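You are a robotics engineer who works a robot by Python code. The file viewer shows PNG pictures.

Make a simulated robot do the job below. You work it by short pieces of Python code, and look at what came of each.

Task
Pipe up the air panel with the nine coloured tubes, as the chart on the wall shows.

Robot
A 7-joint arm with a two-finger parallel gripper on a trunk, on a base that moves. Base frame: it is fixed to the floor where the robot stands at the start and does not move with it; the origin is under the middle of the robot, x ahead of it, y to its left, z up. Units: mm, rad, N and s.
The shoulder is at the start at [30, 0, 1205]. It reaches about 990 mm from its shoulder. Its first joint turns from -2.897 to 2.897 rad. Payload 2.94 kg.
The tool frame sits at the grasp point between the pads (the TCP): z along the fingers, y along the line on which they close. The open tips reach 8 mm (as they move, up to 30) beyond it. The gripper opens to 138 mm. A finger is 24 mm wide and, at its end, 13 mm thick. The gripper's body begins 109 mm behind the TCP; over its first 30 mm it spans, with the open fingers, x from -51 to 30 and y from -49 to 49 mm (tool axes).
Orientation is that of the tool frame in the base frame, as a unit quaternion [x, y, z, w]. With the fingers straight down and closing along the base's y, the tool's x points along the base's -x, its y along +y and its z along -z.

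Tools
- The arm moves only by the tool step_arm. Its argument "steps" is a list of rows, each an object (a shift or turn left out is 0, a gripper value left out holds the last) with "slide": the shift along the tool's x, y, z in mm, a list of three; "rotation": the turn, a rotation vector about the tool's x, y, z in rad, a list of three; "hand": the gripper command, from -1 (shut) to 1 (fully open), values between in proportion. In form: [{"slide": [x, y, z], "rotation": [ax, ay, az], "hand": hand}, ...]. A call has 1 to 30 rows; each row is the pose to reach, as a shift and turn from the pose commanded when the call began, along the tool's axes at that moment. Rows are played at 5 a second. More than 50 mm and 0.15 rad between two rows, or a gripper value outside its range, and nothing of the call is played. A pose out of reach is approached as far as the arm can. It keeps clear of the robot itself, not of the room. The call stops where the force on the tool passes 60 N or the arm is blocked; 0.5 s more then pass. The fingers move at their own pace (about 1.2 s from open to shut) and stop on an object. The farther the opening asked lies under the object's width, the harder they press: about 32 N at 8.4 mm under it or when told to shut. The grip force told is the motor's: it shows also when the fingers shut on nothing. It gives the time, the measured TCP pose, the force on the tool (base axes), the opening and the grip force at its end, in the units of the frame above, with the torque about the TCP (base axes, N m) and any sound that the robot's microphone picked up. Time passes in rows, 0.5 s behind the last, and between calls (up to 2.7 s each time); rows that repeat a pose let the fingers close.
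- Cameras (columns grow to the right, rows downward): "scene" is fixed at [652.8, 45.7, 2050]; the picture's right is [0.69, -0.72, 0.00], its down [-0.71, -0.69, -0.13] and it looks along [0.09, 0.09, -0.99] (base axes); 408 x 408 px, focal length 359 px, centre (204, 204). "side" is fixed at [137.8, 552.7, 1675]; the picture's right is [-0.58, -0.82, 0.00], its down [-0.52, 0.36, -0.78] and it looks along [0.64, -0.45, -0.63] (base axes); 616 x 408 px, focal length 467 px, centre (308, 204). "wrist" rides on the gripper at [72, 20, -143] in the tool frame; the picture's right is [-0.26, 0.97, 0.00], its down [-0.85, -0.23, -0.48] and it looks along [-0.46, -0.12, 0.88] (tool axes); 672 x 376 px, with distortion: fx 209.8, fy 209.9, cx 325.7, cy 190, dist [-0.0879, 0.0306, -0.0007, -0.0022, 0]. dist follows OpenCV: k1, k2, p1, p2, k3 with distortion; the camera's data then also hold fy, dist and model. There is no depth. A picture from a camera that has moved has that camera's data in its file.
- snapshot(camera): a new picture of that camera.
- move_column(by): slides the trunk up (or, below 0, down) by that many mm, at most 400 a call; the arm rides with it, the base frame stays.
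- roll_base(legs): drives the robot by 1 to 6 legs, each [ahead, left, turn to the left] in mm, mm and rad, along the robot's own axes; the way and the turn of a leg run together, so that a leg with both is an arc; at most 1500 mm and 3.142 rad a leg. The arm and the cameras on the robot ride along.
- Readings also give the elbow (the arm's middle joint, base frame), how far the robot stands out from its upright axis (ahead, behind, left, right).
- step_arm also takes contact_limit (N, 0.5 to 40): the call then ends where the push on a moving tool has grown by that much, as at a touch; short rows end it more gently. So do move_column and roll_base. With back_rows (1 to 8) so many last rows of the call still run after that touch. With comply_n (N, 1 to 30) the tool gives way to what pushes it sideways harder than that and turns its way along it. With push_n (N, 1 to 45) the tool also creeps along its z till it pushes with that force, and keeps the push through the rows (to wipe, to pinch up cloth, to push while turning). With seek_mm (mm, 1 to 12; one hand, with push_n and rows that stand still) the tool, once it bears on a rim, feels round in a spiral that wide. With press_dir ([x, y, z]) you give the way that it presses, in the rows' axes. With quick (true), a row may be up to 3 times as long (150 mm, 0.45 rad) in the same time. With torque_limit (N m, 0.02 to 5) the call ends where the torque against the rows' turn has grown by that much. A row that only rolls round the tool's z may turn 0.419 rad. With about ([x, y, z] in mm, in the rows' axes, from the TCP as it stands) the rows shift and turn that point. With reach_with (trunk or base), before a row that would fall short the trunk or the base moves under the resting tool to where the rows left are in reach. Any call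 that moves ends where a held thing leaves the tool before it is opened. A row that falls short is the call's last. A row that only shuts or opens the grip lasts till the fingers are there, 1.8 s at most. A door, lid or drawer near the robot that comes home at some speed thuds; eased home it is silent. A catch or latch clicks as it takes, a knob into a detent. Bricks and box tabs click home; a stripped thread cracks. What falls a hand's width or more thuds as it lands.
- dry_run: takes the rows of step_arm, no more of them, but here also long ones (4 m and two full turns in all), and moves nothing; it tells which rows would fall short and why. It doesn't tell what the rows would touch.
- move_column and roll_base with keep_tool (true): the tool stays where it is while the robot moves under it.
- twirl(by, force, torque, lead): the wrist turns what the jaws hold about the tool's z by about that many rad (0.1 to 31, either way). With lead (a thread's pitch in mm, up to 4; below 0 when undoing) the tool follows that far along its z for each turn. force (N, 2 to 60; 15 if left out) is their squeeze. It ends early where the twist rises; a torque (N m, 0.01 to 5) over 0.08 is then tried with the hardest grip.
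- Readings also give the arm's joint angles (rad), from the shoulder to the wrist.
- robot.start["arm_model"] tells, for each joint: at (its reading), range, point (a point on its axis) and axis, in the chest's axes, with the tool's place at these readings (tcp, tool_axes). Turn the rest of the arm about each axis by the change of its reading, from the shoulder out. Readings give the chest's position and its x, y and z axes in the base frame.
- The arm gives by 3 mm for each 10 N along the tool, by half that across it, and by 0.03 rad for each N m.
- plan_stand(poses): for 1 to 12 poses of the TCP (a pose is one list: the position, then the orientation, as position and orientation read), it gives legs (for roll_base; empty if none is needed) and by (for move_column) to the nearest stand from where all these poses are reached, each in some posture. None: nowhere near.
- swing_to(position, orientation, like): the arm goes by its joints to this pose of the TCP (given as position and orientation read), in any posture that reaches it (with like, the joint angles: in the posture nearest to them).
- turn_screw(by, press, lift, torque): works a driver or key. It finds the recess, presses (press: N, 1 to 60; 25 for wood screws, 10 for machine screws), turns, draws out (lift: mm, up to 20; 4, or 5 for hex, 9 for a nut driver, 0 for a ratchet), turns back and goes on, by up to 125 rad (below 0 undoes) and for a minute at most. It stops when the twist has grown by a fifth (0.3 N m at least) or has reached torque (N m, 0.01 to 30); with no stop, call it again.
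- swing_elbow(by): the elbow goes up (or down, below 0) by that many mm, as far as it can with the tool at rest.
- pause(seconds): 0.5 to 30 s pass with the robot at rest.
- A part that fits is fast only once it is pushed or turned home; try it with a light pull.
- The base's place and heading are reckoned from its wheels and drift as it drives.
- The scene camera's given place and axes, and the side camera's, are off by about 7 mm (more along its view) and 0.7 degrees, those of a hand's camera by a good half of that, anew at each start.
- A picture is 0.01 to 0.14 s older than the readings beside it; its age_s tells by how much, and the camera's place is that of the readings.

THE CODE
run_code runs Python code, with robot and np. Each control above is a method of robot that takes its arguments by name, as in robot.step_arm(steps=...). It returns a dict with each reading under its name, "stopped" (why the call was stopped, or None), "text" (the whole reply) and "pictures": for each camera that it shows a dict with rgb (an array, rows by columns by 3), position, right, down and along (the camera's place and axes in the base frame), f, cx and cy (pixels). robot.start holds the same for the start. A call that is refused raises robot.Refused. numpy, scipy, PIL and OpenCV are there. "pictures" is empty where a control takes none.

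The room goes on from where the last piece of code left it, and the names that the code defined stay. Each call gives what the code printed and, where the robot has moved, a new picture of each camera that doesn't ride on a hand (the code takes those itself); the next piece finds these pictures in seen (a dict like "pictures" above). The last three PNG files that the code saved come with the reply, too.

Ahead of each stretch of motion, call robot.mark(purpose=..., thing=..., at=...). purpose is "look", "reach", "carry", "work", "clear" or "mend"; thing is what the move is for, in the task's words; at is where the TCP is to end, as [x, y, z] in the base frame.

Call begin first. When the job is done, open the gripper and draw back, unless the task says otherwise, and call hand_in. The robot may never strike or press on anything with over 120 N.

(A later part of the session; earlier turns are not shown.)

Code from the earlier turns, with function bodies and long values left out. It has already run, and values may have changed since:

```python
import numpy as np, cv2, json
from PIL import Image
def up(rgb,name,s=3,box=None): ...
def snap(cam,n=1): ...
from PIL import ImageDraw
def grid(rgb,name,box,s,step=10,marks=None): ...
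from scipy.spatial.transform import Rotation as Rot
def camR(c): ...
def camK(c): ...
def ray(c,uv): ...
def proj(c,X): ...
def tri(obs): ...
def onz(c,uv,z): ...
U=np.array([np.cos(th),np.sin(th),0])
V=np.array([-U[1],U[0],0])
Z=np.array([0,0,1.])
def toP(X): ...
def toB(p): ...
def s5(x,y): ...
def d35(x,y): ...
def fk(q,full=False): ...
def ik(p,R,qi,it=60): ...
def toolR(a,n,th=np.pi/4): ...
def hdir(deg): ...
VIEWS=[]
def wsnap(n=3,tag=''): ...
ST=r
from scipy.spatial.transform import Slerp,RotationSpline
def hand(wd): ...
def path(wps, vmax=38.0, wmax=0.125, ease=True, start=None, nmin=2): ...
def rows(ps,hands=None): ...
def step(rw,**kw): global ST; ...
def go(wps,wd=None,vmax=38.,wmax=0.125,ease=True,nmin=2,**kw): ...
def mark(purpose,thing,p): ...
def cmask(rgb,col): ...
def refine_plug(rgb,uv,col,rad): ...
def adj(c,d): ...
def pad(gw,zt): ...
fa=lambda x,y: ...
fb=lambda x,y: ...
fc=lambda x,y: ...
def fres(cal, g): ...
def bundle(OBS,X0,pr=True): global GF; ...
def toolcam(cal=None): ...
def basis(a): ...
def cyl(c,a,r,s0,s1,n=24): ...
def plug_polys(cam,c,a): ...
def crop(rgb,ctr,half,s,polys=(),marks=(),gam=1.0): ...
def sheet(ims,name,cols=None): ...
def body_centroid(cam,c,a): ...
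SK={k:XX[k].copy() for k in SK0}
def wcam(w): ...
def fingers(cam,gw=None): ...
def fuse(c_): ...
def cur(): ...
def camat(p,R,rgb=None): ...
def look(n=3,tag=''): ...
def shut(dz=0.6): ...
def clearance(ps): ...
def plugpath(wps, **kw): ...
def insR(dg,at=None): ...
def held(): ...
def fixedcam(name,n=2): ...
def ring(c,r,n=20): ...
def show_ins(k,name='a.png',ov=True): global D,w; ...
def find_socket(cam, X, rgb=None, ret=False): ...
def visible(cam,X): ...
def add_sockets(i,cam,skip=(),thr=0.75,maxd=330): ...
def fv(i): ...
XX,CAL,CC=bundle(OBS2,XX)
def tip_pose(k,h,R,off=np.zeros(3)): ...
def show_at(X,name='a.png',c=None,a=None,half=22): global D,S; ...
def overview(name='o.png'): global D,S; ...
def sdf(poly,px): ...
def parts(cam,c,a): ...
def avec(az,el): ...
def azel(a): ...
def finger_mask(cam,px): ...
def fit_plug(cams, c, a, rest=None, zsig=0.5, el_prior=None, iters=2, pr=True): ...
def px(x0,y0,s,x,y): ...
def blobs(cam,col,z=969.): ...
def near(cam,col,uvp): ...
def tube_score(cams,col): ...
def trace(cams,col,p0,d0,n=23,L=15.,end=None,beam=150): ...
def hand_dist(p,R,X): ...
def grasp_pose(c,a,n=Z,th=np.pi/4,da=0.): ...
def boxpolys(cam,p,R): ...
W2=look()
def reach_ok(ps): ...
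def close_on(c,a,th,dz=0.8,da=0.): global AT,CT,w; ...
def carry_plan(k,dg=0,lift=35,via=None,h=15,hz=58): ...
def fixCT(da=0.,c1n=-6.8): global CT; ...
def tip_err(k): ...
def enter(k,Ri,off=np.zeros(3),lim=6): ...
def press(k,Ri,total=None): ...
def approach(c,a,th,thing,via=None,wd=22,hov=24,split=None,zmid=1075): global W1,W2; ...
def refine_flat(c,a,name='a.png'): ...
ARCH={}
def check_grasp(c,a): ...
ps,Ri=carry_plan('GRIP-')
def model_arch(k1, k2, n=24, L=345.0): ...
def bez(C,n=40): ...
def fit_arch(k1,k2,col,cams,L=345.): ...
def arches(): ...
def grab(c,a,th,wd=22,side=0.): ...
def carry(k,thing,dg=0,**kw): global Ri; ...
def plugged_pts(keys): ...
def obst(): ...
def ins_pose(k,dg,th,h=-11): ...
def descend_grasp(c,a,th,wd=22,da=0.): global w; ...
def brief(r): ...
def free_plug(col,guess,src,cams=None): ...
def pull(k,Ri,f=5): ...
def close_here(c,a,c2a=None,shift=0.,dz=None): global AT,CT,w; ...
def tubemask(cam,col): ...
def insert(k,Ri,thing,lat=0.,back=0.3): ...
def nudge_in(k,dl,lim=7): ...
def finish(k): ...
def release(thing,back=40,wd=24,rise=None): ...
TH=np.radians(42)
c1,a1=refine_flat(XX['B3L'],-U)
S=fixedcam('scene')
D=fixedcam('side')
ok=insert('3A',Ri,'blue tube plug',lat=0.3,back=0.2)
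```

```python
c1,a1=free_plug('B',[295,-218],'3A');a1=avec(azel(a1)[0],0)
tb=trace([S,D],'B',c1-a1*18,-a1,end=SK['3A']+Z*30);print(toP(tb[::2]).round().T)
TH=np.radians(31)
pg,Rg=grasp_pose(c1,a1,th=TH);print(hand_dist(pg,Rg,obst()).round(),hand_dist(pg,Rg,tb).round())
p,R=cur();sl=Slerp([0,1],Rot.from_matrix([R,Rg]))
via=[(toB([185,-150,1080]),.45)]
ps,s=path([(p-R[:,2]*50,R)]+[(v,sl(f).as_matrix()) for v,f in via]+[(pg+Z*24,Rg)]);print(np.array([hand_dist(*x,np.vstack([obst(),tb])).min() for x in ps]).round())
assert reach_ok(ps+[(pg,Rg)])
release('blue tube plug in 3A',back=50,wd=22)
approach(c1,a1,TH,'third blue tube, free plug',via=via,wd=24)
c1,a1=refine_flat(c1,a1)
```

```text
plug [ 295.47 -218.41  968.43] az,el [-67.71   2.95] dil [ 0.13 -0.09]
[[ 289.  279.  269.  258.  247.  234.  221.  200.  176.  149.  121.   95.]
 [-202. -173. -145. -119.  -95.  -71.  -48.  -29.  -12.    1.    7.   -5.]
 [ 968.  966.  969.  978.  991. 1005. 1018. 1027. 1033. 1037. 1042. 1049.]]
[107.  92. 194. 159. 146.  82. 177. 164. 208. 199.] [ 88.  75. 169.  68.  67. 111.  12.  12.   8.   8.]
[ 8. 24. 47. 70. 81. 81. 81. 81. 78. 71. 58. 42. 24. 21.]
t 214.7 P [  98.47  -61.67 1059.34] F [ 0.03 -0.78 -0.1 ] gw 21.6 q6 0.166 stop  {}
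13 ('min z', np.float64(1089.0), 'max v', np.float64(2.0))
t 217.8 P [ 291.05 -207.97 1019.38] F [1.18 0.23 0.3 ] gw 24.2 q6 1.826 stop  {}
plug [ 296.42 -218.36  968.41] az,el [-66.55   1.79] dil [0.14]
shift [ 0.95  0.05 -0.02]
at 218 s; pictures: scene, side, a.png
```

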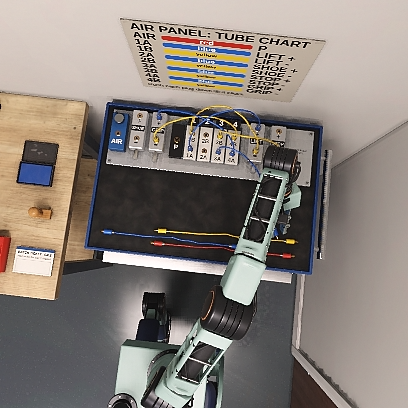

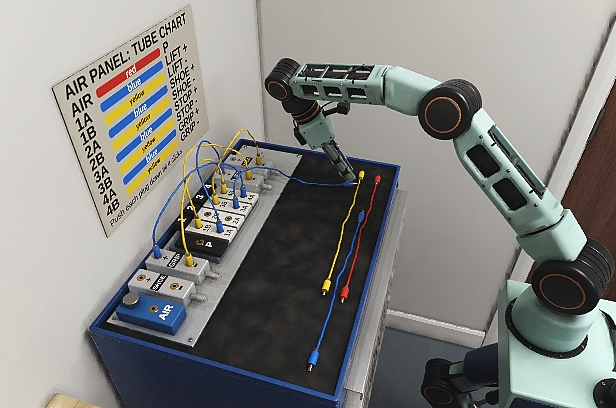

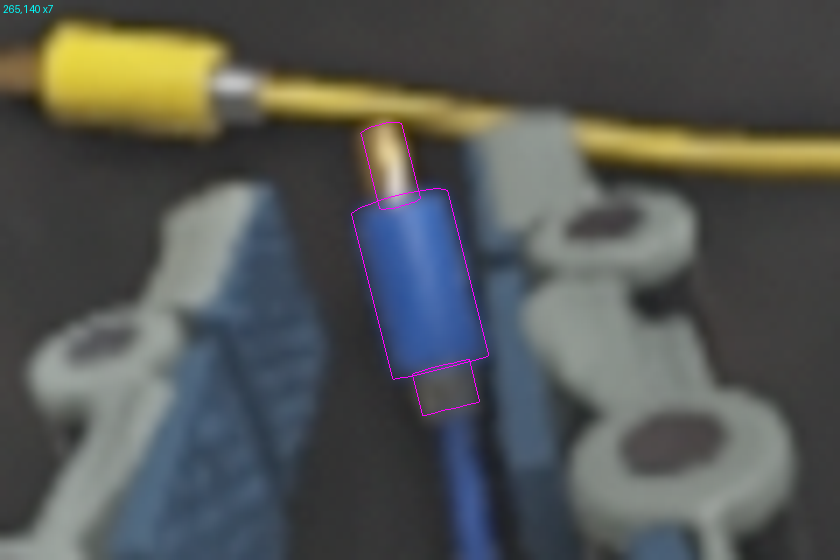

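```python
grab(c1,a1,TH,wd=24)
carry('STOP+','blue tube plug',dg=33,via=[(toB([325,-105,1055]),0.6),(SK['STOP+']+hdir(33)*75+Z*62,0.93)],hz=50,h=13)
```

```text
t 220.7 P [ 289.31 -201.04  992.14] F [-0.62 -0.15 -1.1 ] gw 24.2 q6 1.772 stop  {'a touch in row 10; it went on from row 11': ''}
grasp error [-0.86  2.89 -1.31]
plug [ 295.4  -218.75  970.32] az,el [-68.07  12.71] dil [0.16]
corner z 961.1 lateral 1.5 C2.a 6.5 yaw 1.5
t 221.4 P [ 289.39 -203.97  991.93] F [ 0.04  0.22 -0.1 ] gw 12.8 q6 1.763 stop  {}
corner z at closing 961.0
CT [ 0.64  0.   29.9 ] C2.a 9.271350593440507
CT [ 0.19  0.   29.63] C2.a 9.8
16 ('min z', np.float64(1032.0), 'max v', np.float64(24.0))
arch clearance [101. 127. 147. 159. 168. 163. 146. 129. 111.  90.  65.  41.  26.  17.  13.  12.]
t 225.1 P [ 290.5    64.27 1047.78] F [-0.93 -1.05  0.  ] gw 12.8 q6 0.97 stop  {}
tip-socket [-1.38  1.82 13.12] axis [ 0. -0. -1.]
at 225 s; pictures: scene, side, g.png, a.png
```

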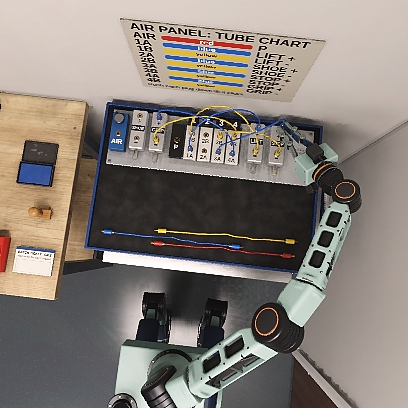

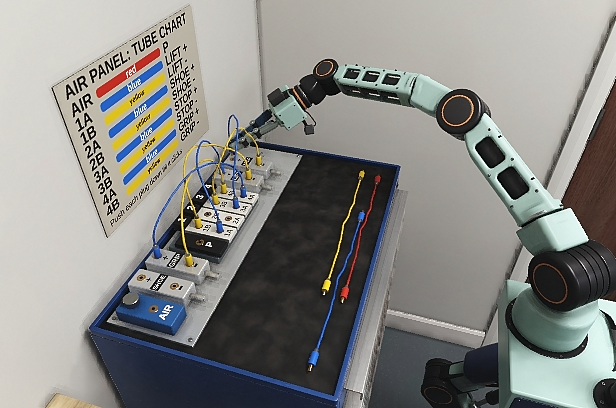

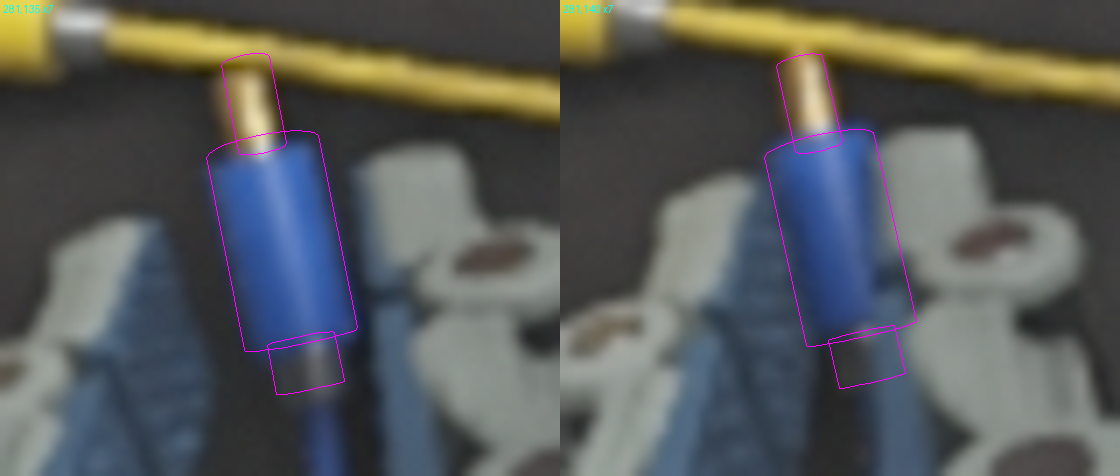

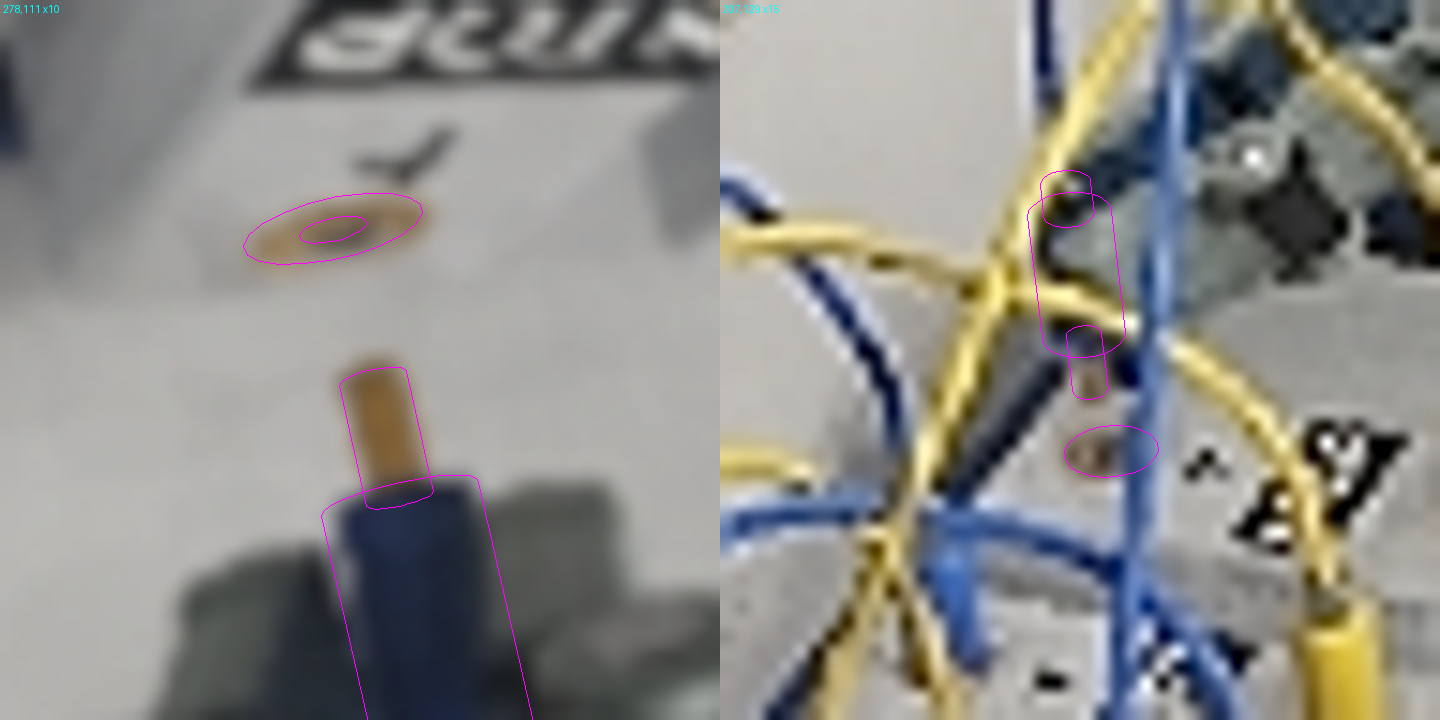

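```python
ok=insert('STOP+',Ri,'blue tube plug',lat=0.5,back=0.0);print(ok)
if not ok: show_ins('STOP+',ov=False)
overview()
```

```text
t 227.6 P [ 291.83   61.76 1030.63] F [-0.78  0.47  0.6 ] gw 12.8 q6 0.937 stop stopped in row 9: the force on the tool changed by as much a {}
tip [-0.15 -0.59 -3.95]
t 229.8 P [ 292.96   60.2  1023.48] F [-1.47  5.15 23.8 ] gw 12.8 q6 0.897 stop  {'heard': 'snap'}
tip [  0.58  -0.87 -10.21] heard snap
t 230.8 P [ 293.17   61.54 1025.3 ] F [-0.29  3.24 -6.5 ] gw 12.8 q6 0.942 stop  {}
tip [ 1.19 -1.14 -9.46]
True
at 231 s; pictures: scene, side, o.png
```

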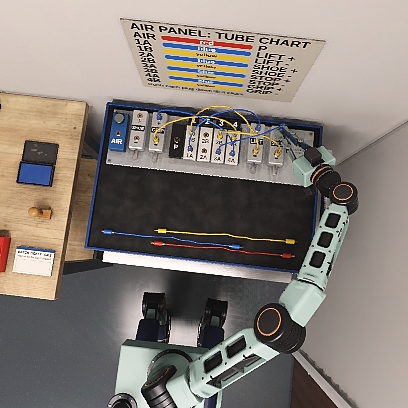

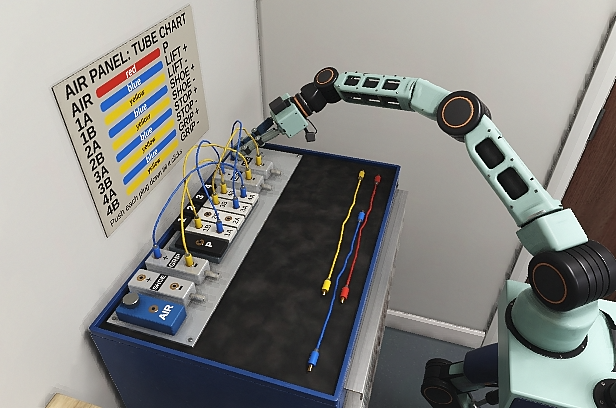

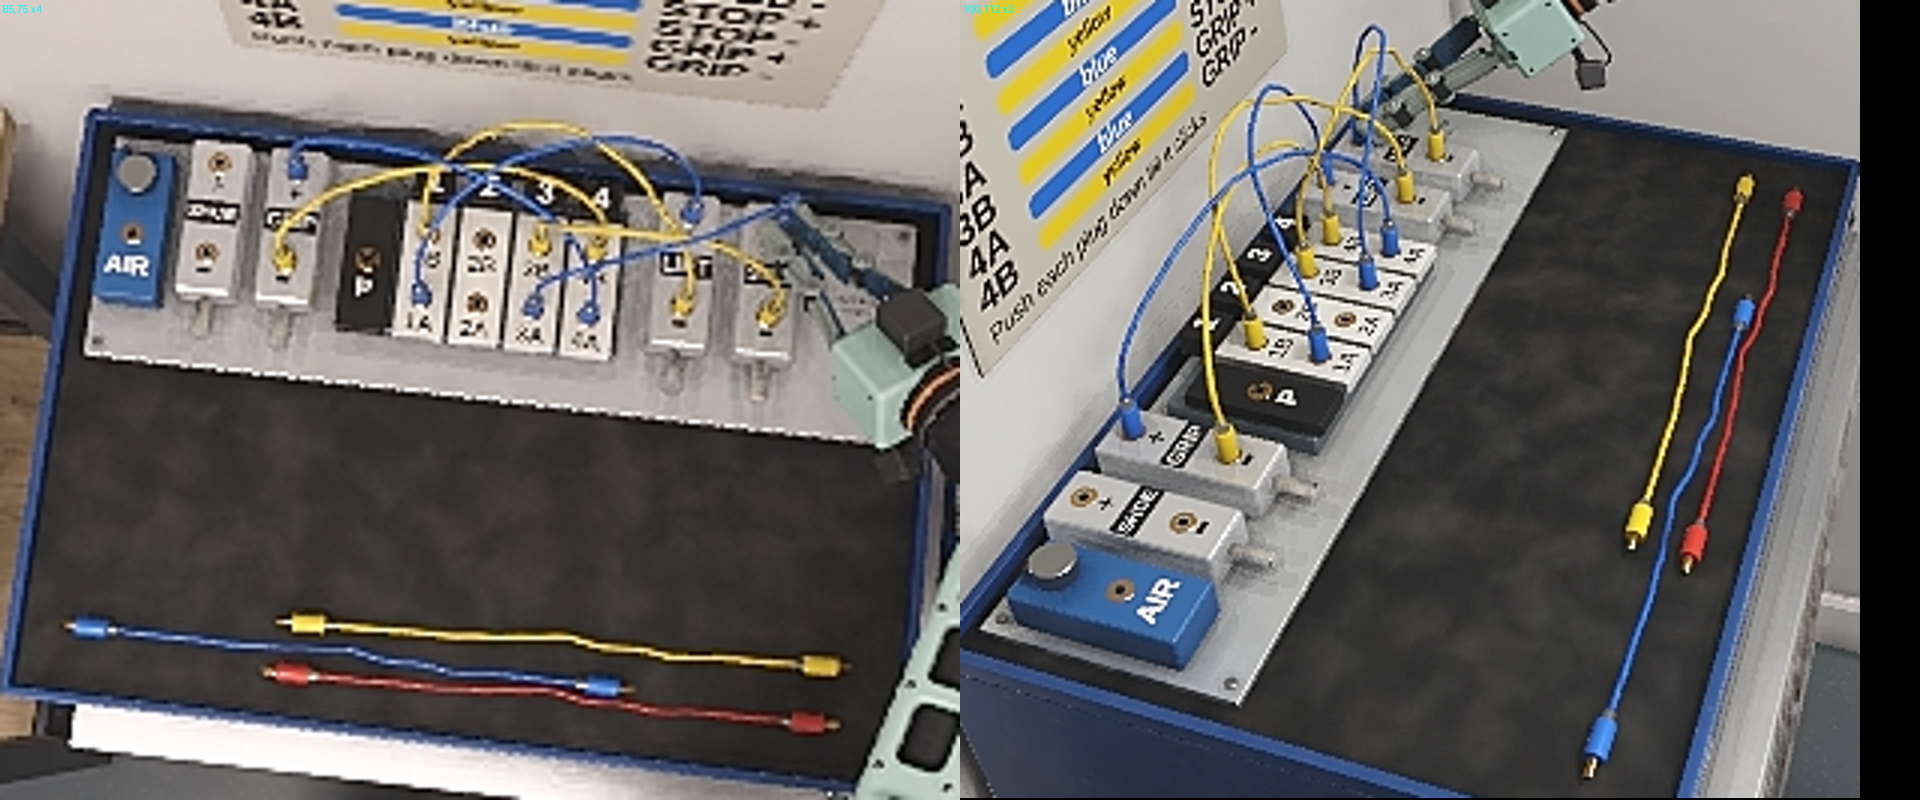

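```python
def rectify(cam,rgb,u0,u1,v0,v1,z,s=6):
    us=np.arange(u0,u1,1/s);vs=np.arange(v1,v0,-1/s);uu,vv=np.meshgrid(us,vs)
    uv=proj(cam,toB(np.c_[uu.ravel(),vv.ravel(),np.full(uu.size,z)])).astype(np.float32).reshape(len(vs),len(us),2)
    im=Image.fromarray(cv2.remap((255*(rgb/255.)**.8).astype(np.uint8),uv[...,0],uv[...,1],cv2.INTER_CUBIC));d=ImageDraw.Draw(im)
    for u in range(int(np.ceil(u0/10))*10,u1,10): d.line([((u-u0)*s,0),((u-u0)*s,8)],fill=(0,255,0));d.text(((u-u0)*s+2,8),str(u),fill=(0,255,0))
    for v in range(int(np.ceil(v0/10))*10,v1,10): d.line([(0,(v1-v)*s),(8,(v1-v)*s)],fill=(0,255,0));d.text((10,(v1-v)*s-5),str(v),fill=(0,255,0))
    return im
sheet([rectify(CC[1],VIEWS[1]['rgb'],-110,90,-305,-225,964.5),rectify(CC['scene'],S['rgb'],-110,90,-305,-225,964.5)],'a.png',1)
for k in['Y4L','Y4R','B4L','B4R','RL','RR']:print(k,toP(XX[k]))
```

```text
Y4L [ -41.3  -249.15  968.37]
Y4R [ 341.95 -241.05  968.19]
B4L [-201.68 -268.82  968.59]
B4R [ 181.04 -272.99  968.36]
RL [ -48.34 -287.18  968.31]
RR [ 334.51 -284.24  968.31]
at 231 s; pictures: a.png
```

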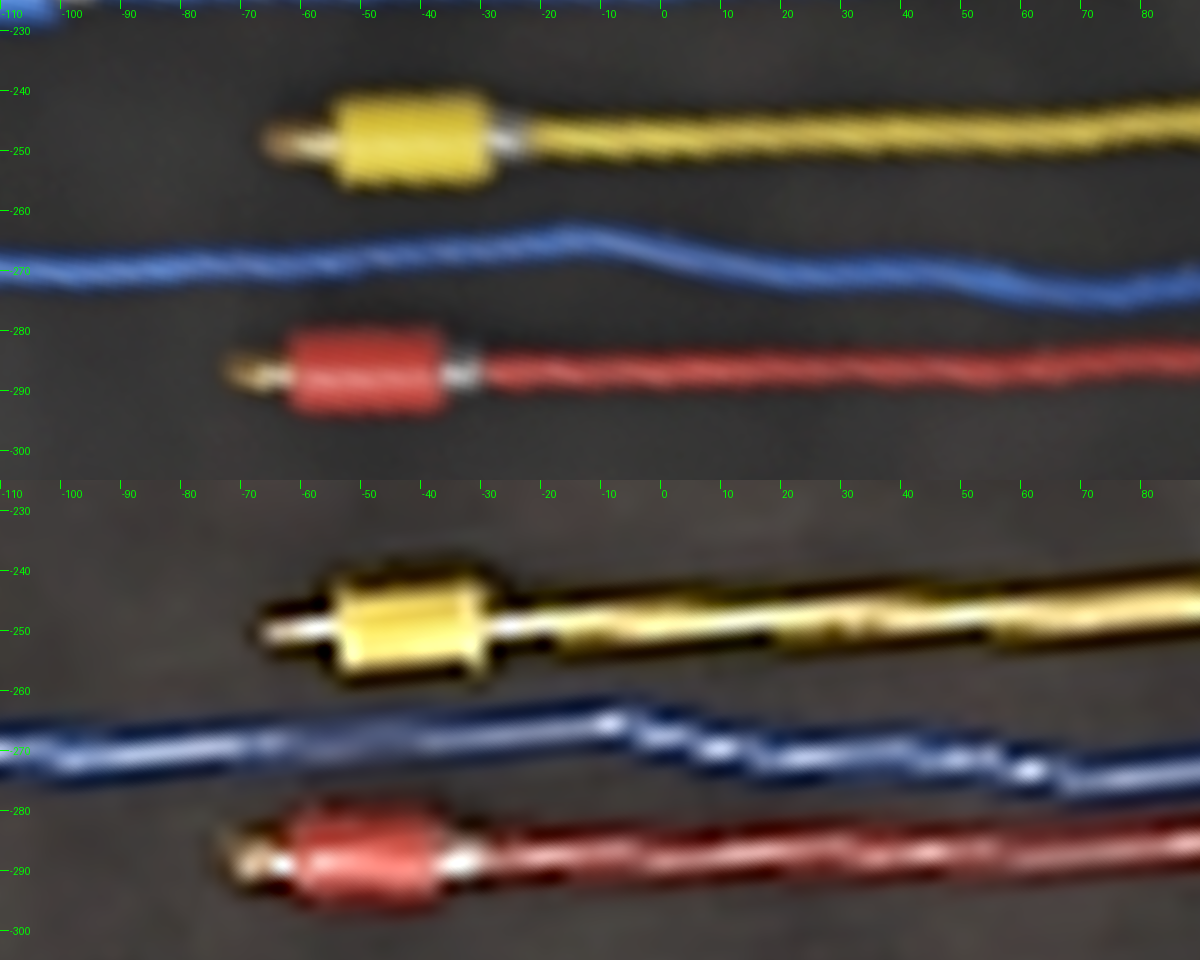

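```python
ARCH['B3']=fit_arch('3A','STOP+','B',[S,D],L=350);ARCH['Y3']=fit_arch('3B','STOP-','Y',[S,D])
TH=np.radians(40)
c1=XX['Y4L'].copy();a1=avec(np.radians(-179),0)
cs=c1+a1*46+V*12.5
pg,Rg=grasp_pose(cs,a1,th=TH);p,R=cur();sl=Slerp([0,1],Rot.from_matrix([R,Rg]))
via=[(toB([300,-55,1075]),.12),(toB([130,-180,1065]),.52)]
ps,s=path([(p-R[:,2]*60,R)]+[(v,sl(f).as_matrix()) for v,f in via]+[(pg+Z*24,Rg)]);print(len(ps),np.array([hand_dist(*x,obst()).min() for x in ps]).round())
assert reach_ok(ps+[(pg,Rg)])
release('blue tube plug in STOP +',back=60,wd=22)
approach(cs,a1,TH,'last yellow tube, left plug',via=via,wd=21)
c2,a2=refine_flat(c1,a1)
up(W2['rgb'],'w.png',2)
```

```text
3A STOP+ cost 25.3 top [ 195.   12. 1151.]
3B STOP- cost 10.9 top [ 155.   13. 1151.]
23 [  9.  15.  15.  37.  54.  69.  85. 106. 119. 124. 132. 142. 148. 156. 167. 172. 178. 182. 188. 192. 194. 191. 190.]
t 232.1 P [ 321.25   18.74 1056.47] F [ 0.54 -0.29 -0.4 ] gw 21.3 q6 0.988 stop  {}
22 ('min z', np.float64(1049.0), 'max v', np.float64(-36.0))
t 236.9 P [ -67.15 -238.56 1017.02] F [ 0.84  0.11 -0.1 ] gw 21.3 q6 1.148 stop  {}
plug [ -39.87 -250.83  968.05] az,el [-177.92    0.06] dil [0.01]
shift [ 1.43 -1.68 -0.32]
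at 237 s; pictures: scene, side, a.png, w.png
```

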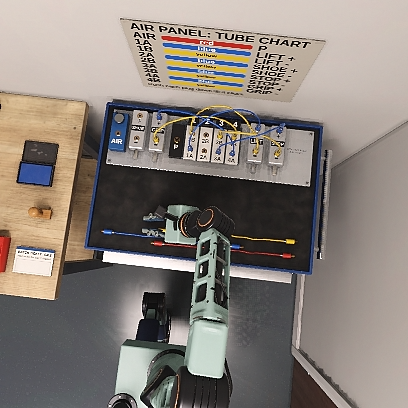

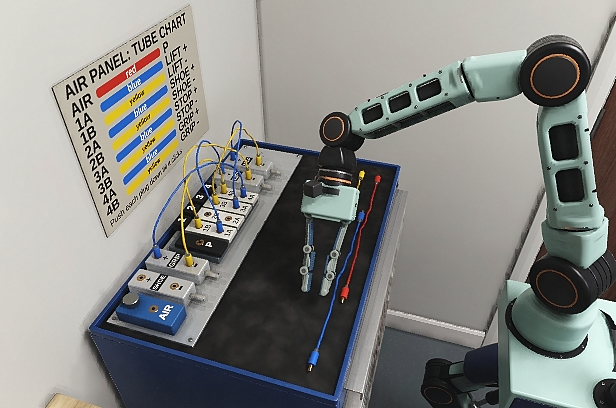

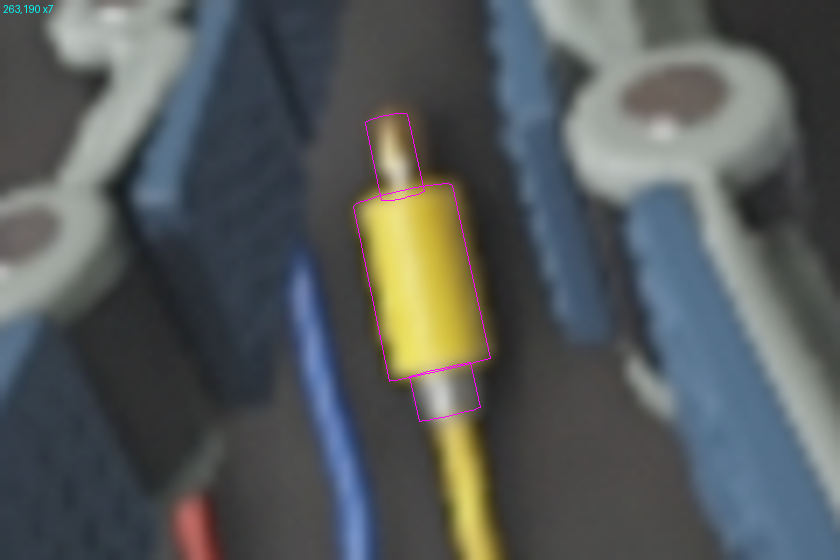

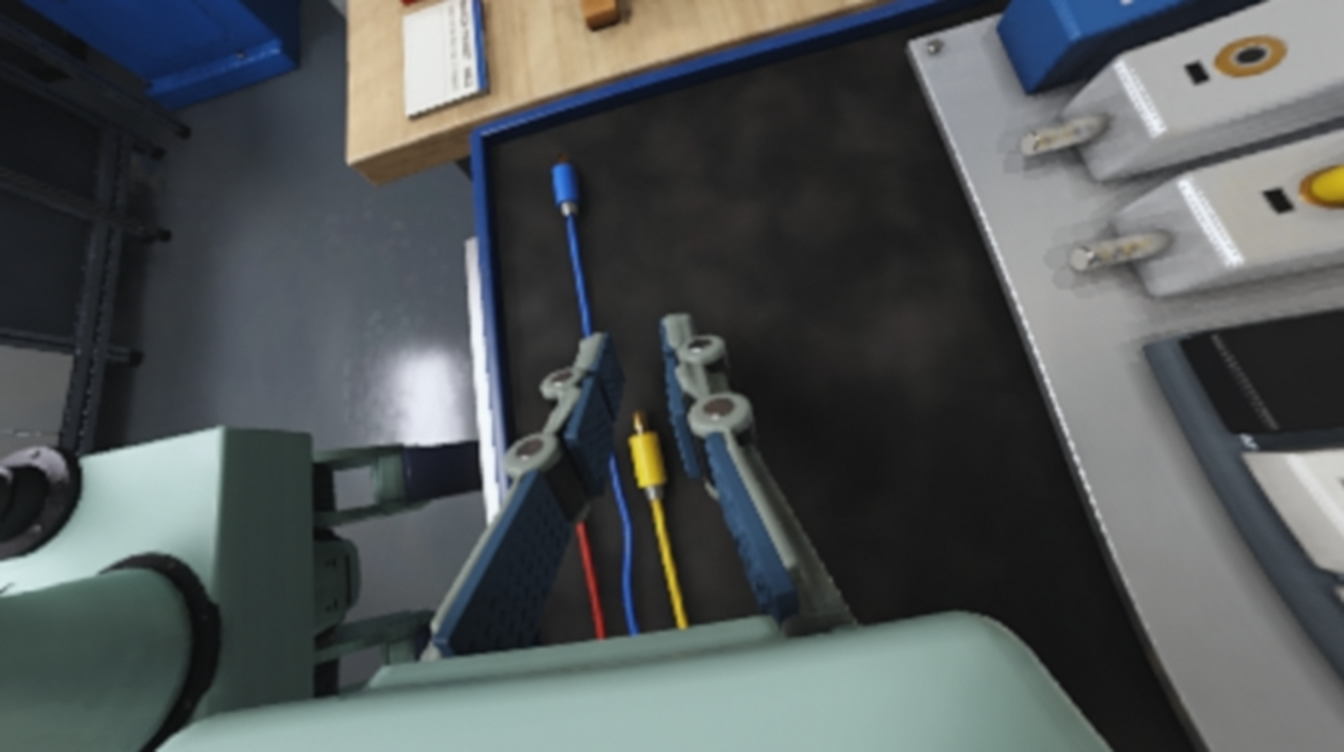

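```python
c1=c2;a1=avec(np.radians(-178.5),0)
cs=c1+a1*46+V*11.5
descend_grasp(cs,a1,TH,wd=21)
p,R=cur();pg,Rg=grasp_pose(c1+V*0.8,a1,th=TH,da=-0.5);z0=p[2]-0.2
def at(da,dv):
    q=pg+a1*da+V*dv;q[2]=z0;return(q,Rg)
r=step(rows([at(45,7),at(43,3),at(39,0),at(32,-0.5),at(24,0),at(16,0),at(9,0),at(3.5,0),at(0,0)]),contact_limit=7)
w=look(2);w['gw']=ST['grip_width']
c2,a2,im=check_grasp(c1,a1)
sheet([crop(w['rgb'],proj(w,c2),(70,50),7,plug_polys(w,c2,a2),gam=.7)],'a.png')
```

```text
t 240.1 P [ -70.25 -239.27  991.86] F [-0.53 -0.86  0.3 ] gw 21.3 q6 1.087 stop  {'a touch in row 10; it went on from row 11': ''}
grasp error [-2.22  0.8  -0.11]
t 242.9 P [ -22.27 -251.5   991.52] F [-0.03  0.78  0.2 ] gw 21.3 q6 1.159 stop  {}
plug [ -41.46 -250.83  968.52] az,el [-176.41    1.17] dil [-0.13]
corner z 961.6 lateral 1.2 C2.a 8.7 yaw -2.1
at 243 s; pictures: scene, side, a.png
```

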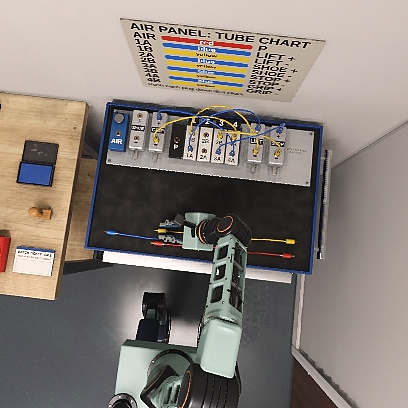

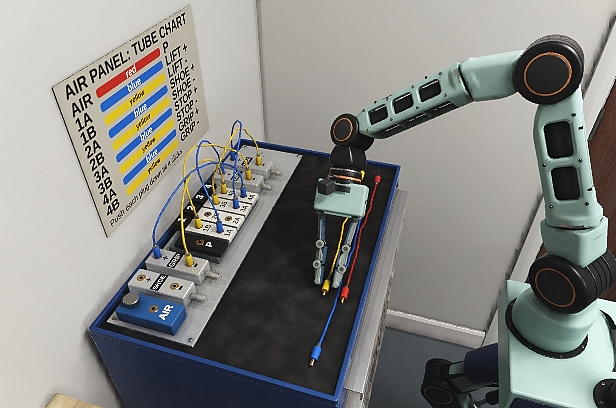

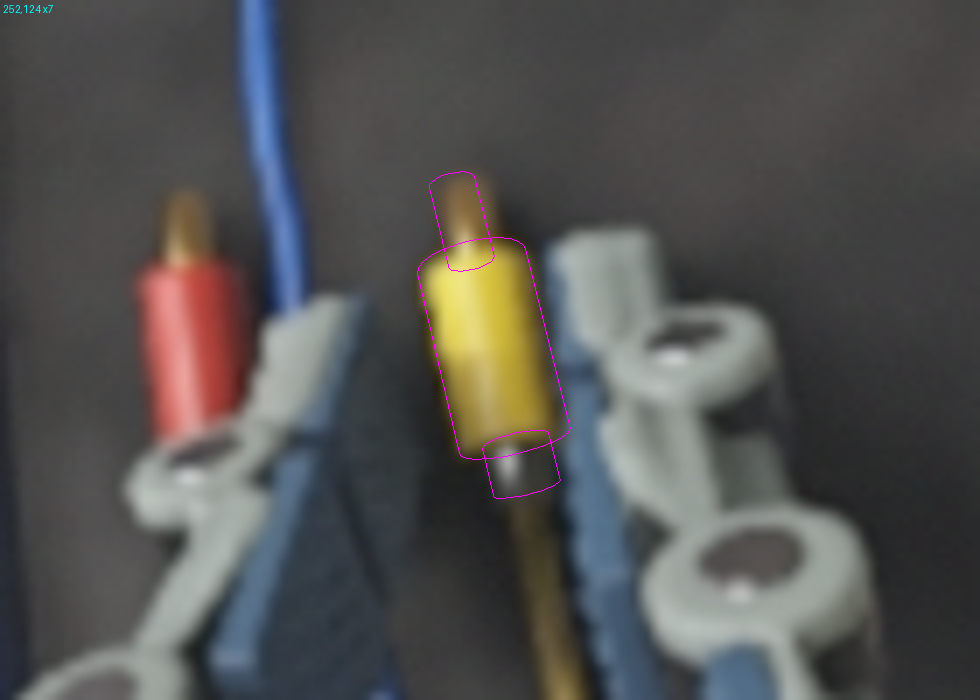

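```python
im=close_here(c2,a1,c2a=9.0,dz=-0.9);sheet([im],'g.png')
assert 11<ST['grip_width']<14.5
carry('SHOE-','yellow tube plug',dg=-4,via=[(toB([-90,-140,1045]),0.55),(SK['SHOE-']+hdir(-4)*50+Z*46,0.94)],hz=43,h=13)
```

```text
t 243.9 P [ -21.38 -251.2   991.34] F [ 0.17  0.88 -0.6 ] gw 13.0 q6 1.157 stop  {}
corner z at closing 961.2
CT [-0.28  0.   31.59] C2.a 7.747579966508665
CT [-1.24  0.   30.79] C2.a 9.0
18 ('min z', np.float64(1061.0), 'max v', np.float64(-64.0))
arch clearance [199. 207. 212. 213. 203. 193. 179. 161. 145. 132. 122. 116. 108.  95.  79.  59.  38.  35.]
t 248.0 P [-149.76   -4.25 1050.62] F [-0.6   0.21  0.1 ] gw 13.0 q6 0.534 stop  {}
tip-socket [-1.58  2.55 12.77] axis [ 0.    0.01 -1.  ]
at 248 s; pictures: scene, side, g.png, a.png
```

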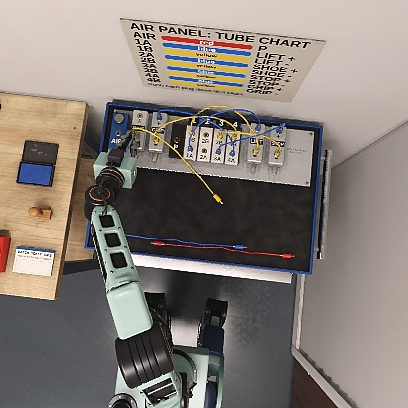

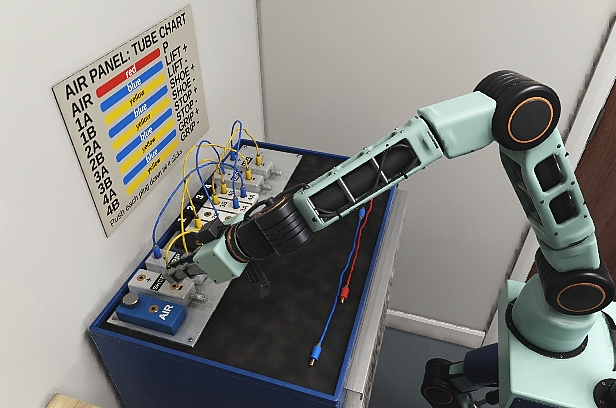

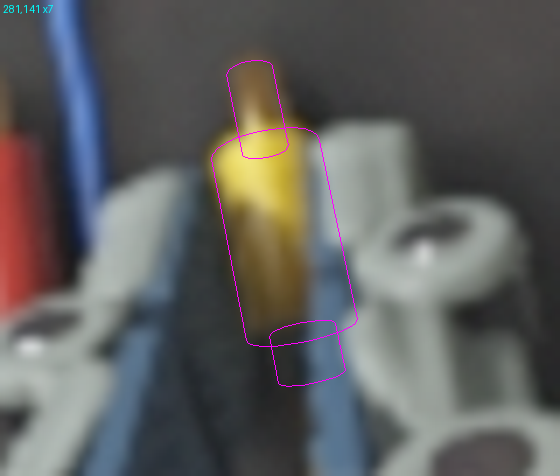

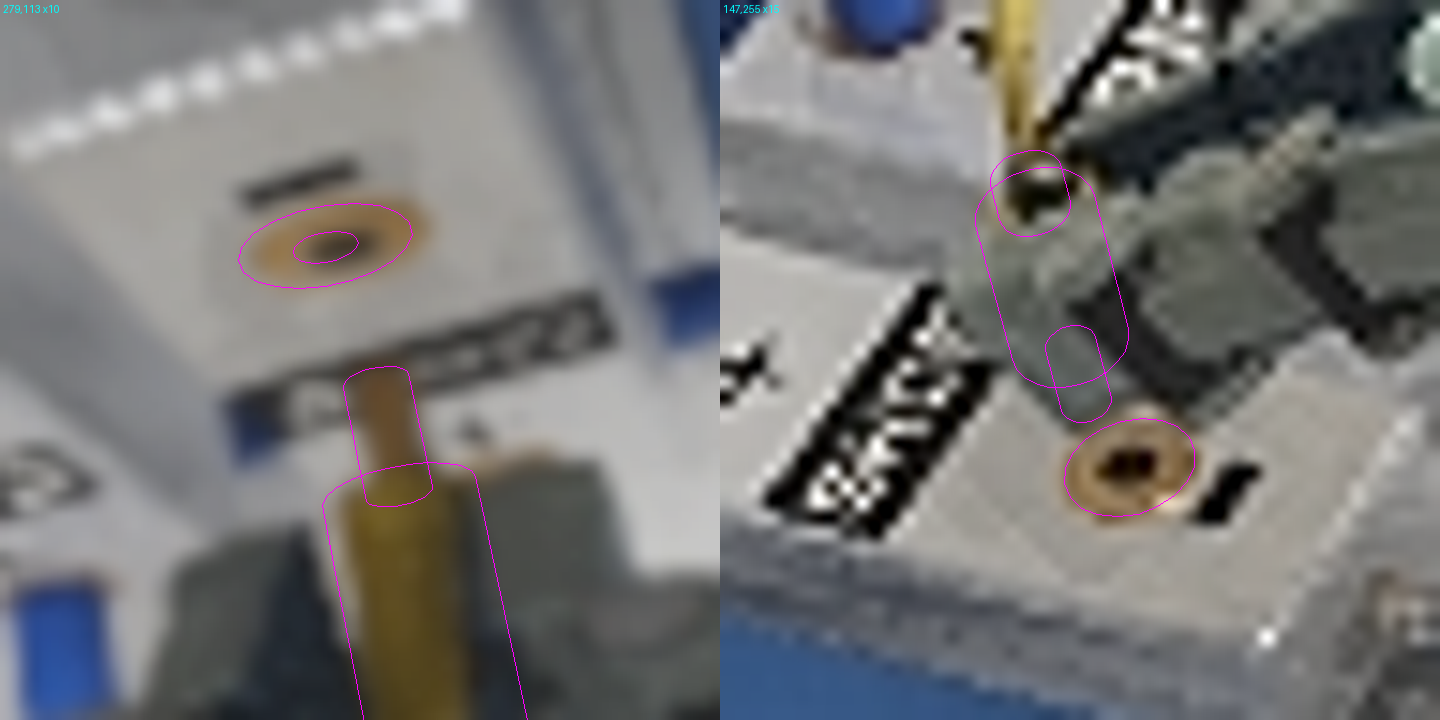

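```python
ok=insert('SHOE-',Ri,'yellow tube plug',lat=0.9,back=-0.2);print(ok)
if not ok: show_ins('SHOE-',ov=False)
overview()
```

```text
t 250.5 P [-148.75   -6.87 1032.88] F [0.18 0.24 0.7 ] gw 13.0 q6 0.518 stop stopped in row 9: the force on the tool changed by as much a {}
tip [-0.62 -0.36 -5.14]
t 252.4 P [-147.87   -8.53 1027.03] F [ 0.15  3.66 21.5 ] gw 13.0 q6 0.496 stop  {'heard': 'snap'}
tip [  0.3   -0.95 -10.35] heard snap
t 253.4 P [-149.34   -7.38 1027.65] F [-1.1   3.99 -5.6 ] gw 13.0 q6 0.518 stop  {}
tip [ -1.13  -1.47 -10.72]
True
at 253 s; pictures: scene, side, o.png
```

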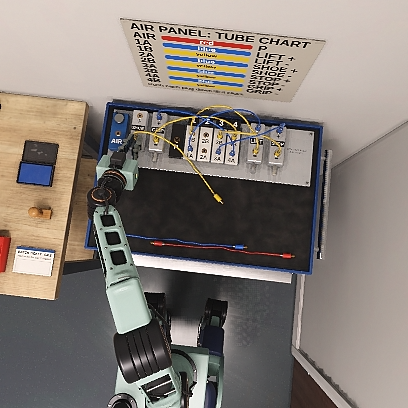

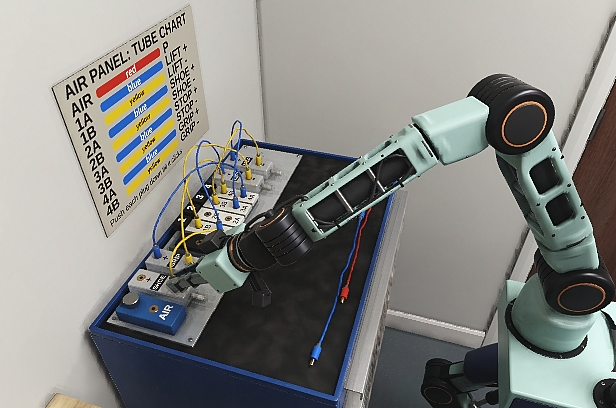

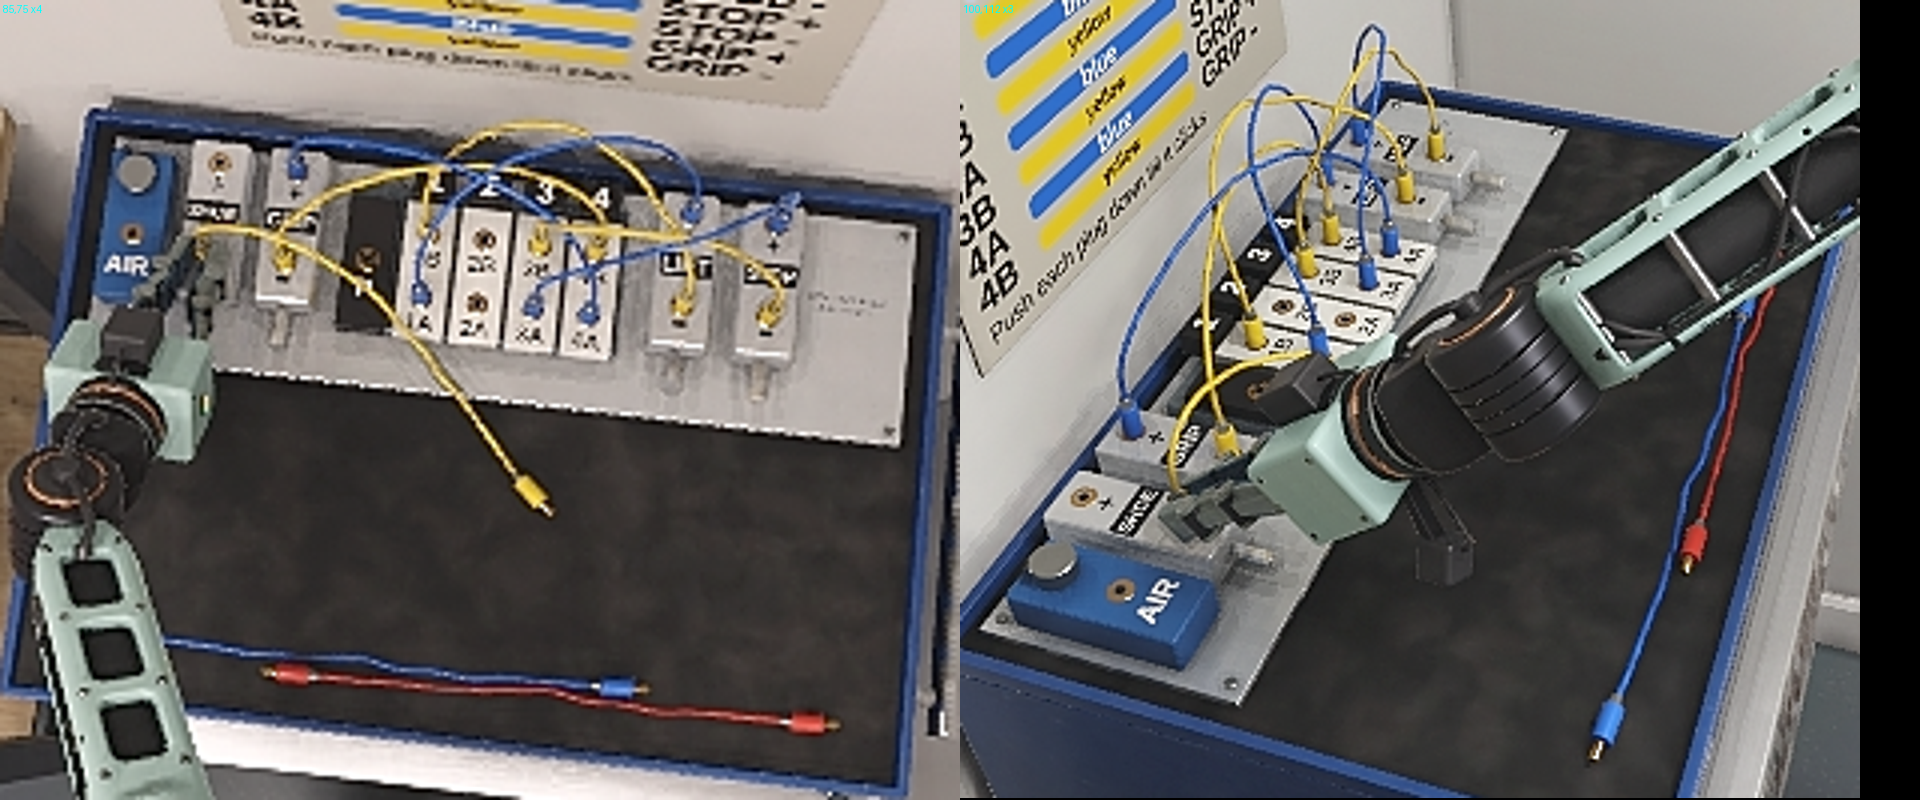

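```python
c1,a1=free_plug('Y',[115,-133],'SHOE-',[S]);a1=avec(azel(a1)[0],0)
ARCH['B1']=fit_arch('1A','LIFT+','B',[S,D],L=350);ARCH['B3']=fit_arch('3A','STOP+','B',[S,D],L=350)
print(toP(ARCH['B1'][:12:2]).round().T,toP(ARCH['B3'][:12:2]).round().T)
TH=np.radians(31)
for dg in(-3,0,3,6):
    print(dg,[hand_dist(*ins_pose('2B',dg,TH,h),obst()).min().round() for h in(-11,11,18)])
pg,Rg=grasp_pose(c1,a1,th=TH);print(hand_dist(pg,Rg,obst()).round())
p,R=cur();sl=Slerp([0,1],Rot.from_matrix([R,Rg]))
via=[(toB([-20,-145,1078]),.5)]
ps,s=path([(p-R[:,2]*50,R)]+[(v,sl(f).as_matrix()) for v,f in via]+[(pg+Z*24,Rg)]);print(np.array([hand_dist(*x,obst()).min() for x in ps]).round())
assert reach_ok(ps+[(pg,Rg)])
release('yellow tube plug in SHOE -',back=50,wd=23)
approach(c1,a1,TH,'last yellow tube, free plug',via=via,wd=24)
c1,a1=refine_flat(c1,a1)
```

```text
plug [ 114.84 -133.2   968.64] az,el [-43.12   3.1 ] dil [-0.2]
1A LIFT+ cost 14.9 top [ 102.   73. 1133.]
3A STOP+ cost 17.1 top [ 205.   19. 1139.]
[[  17.   18.   18.   21.   26.   33.]
 [   0.    2.    6.   13.   21.   30.]
 [1026. 1045. 1062. 1078. 1092. 1104.]] [[ 102.  103.  108.  116.  127.  140.]
 [  -1.   -1.    0.    1.    2.    4.]
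 [1026. 1044. 1061. 1077. 1092. 1107.]]
-3 [np.float64(4.0), np.float64(9.0), np.float64(7.0)]
0 [np.float64(6.0), np.float64(11.0), np.float64(10.0)]
3 [np.float64(4.0), np.float64(11.0), np.float64(12.0)]
6 [np.float64(3.0), np.float64(9.0), np.float64(10.0)]
[ 45.  44. 131.  94.  59.  40. 100.  68. 118.  97.]
[  9.  42.  61.  81.  98. 116. 121. 121. 119. 118. 120. 119. 105.  83.  62.  53.]
t 254.7 P [-150.18  -48.02 1063.76] F [0.14 0.02 0.9 ] gw 22.9 q6 0.539 stop  {}
15 ('min z', np.float64(1084.0), 'max v', np.float64(49.0))
t 258.3 P [ 100.43 -121.68 1015.59] F [-0.26  0.32  0.4 ] gw 23.3 q6 1.922 stop  {}
plug [ 112.88 -132.97  968.19] az,el [-43.04   0.75] dil [0.18]
shift [-1.96  0.23 -0.46]
at 258 s; pictures: scene, side, a.png
```

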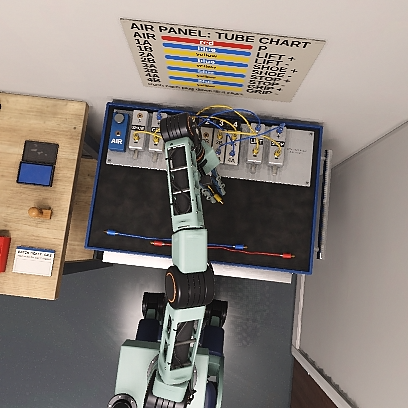

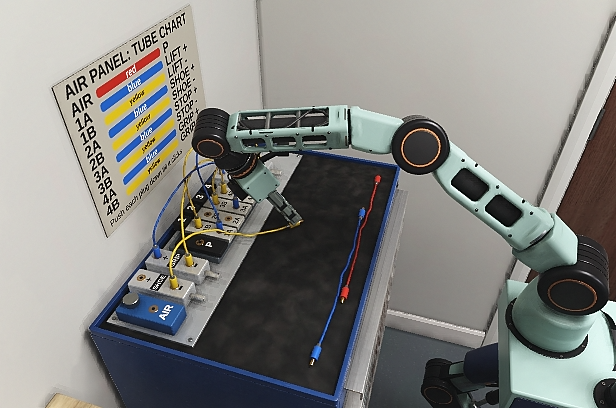

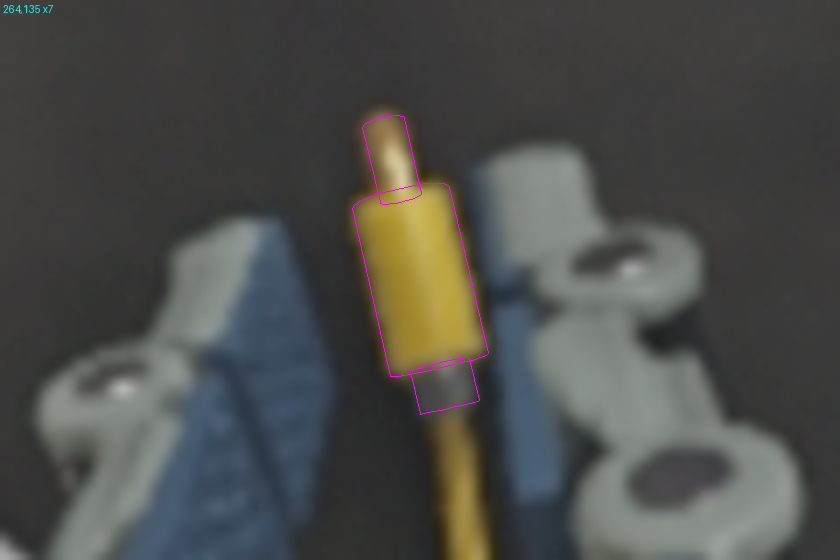

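```python
grab(c1,a1,TH,wd=24)
carry('2B','yellow tube plug',dg=1,via=[(toB([82,-100,1035]),0.6),(SK['2B']+hdir(1)*85+Z*42,0.97)],hz=39,h=12)
```

```text
t 261.0 P [ 103.61 -122.04  991.88] F [-0.54 -0.21  0.2 ] gw 23.3 q6 1.861 stop  {'a touch in row 9; it went on from row 10': ''}
grasp error [ 2.22  0.2  -1.34]
plug [ 113.71 -133.71  967.76] az,el [-42.67   0.94] dil [0.01]
corner z 960.8 lateral 1.6 C2.a 9.9 yaw -0.2
t 262.0 P [ 103.63 -121.99  991.93] F [-0.08 -0.44  0.1 ] gw 12.9 q6 1.861 stop  {'mean force': [0.06, 0.11, 0.14]}
corner z at closing 960.9
CT [ 0.17  0.   29.54] C2.a 9.861343059205096
CT [ 0.15  0.   29.53] C2.a 9.88493684554174
17 ('min z', np.float64(1031.0), 'max v', np.float64(38.0))
arch clearance [53. 69. 78. 88. 98. 95. 91. 86. 81. 76. 68. 59. 48. 34. 17. 11. 11.]
t 265.9 P [  60.58   24.14 1047.4 ] F [-0.15  0.62 -0.2 ] gw 12.9 q6 -0.126 stop  {}
tip-socket [ 0.21 -0.68 12.92] axis [ 0.  0. -1.]
at 266 s; pictures: scene, side, g.png, a.png
```

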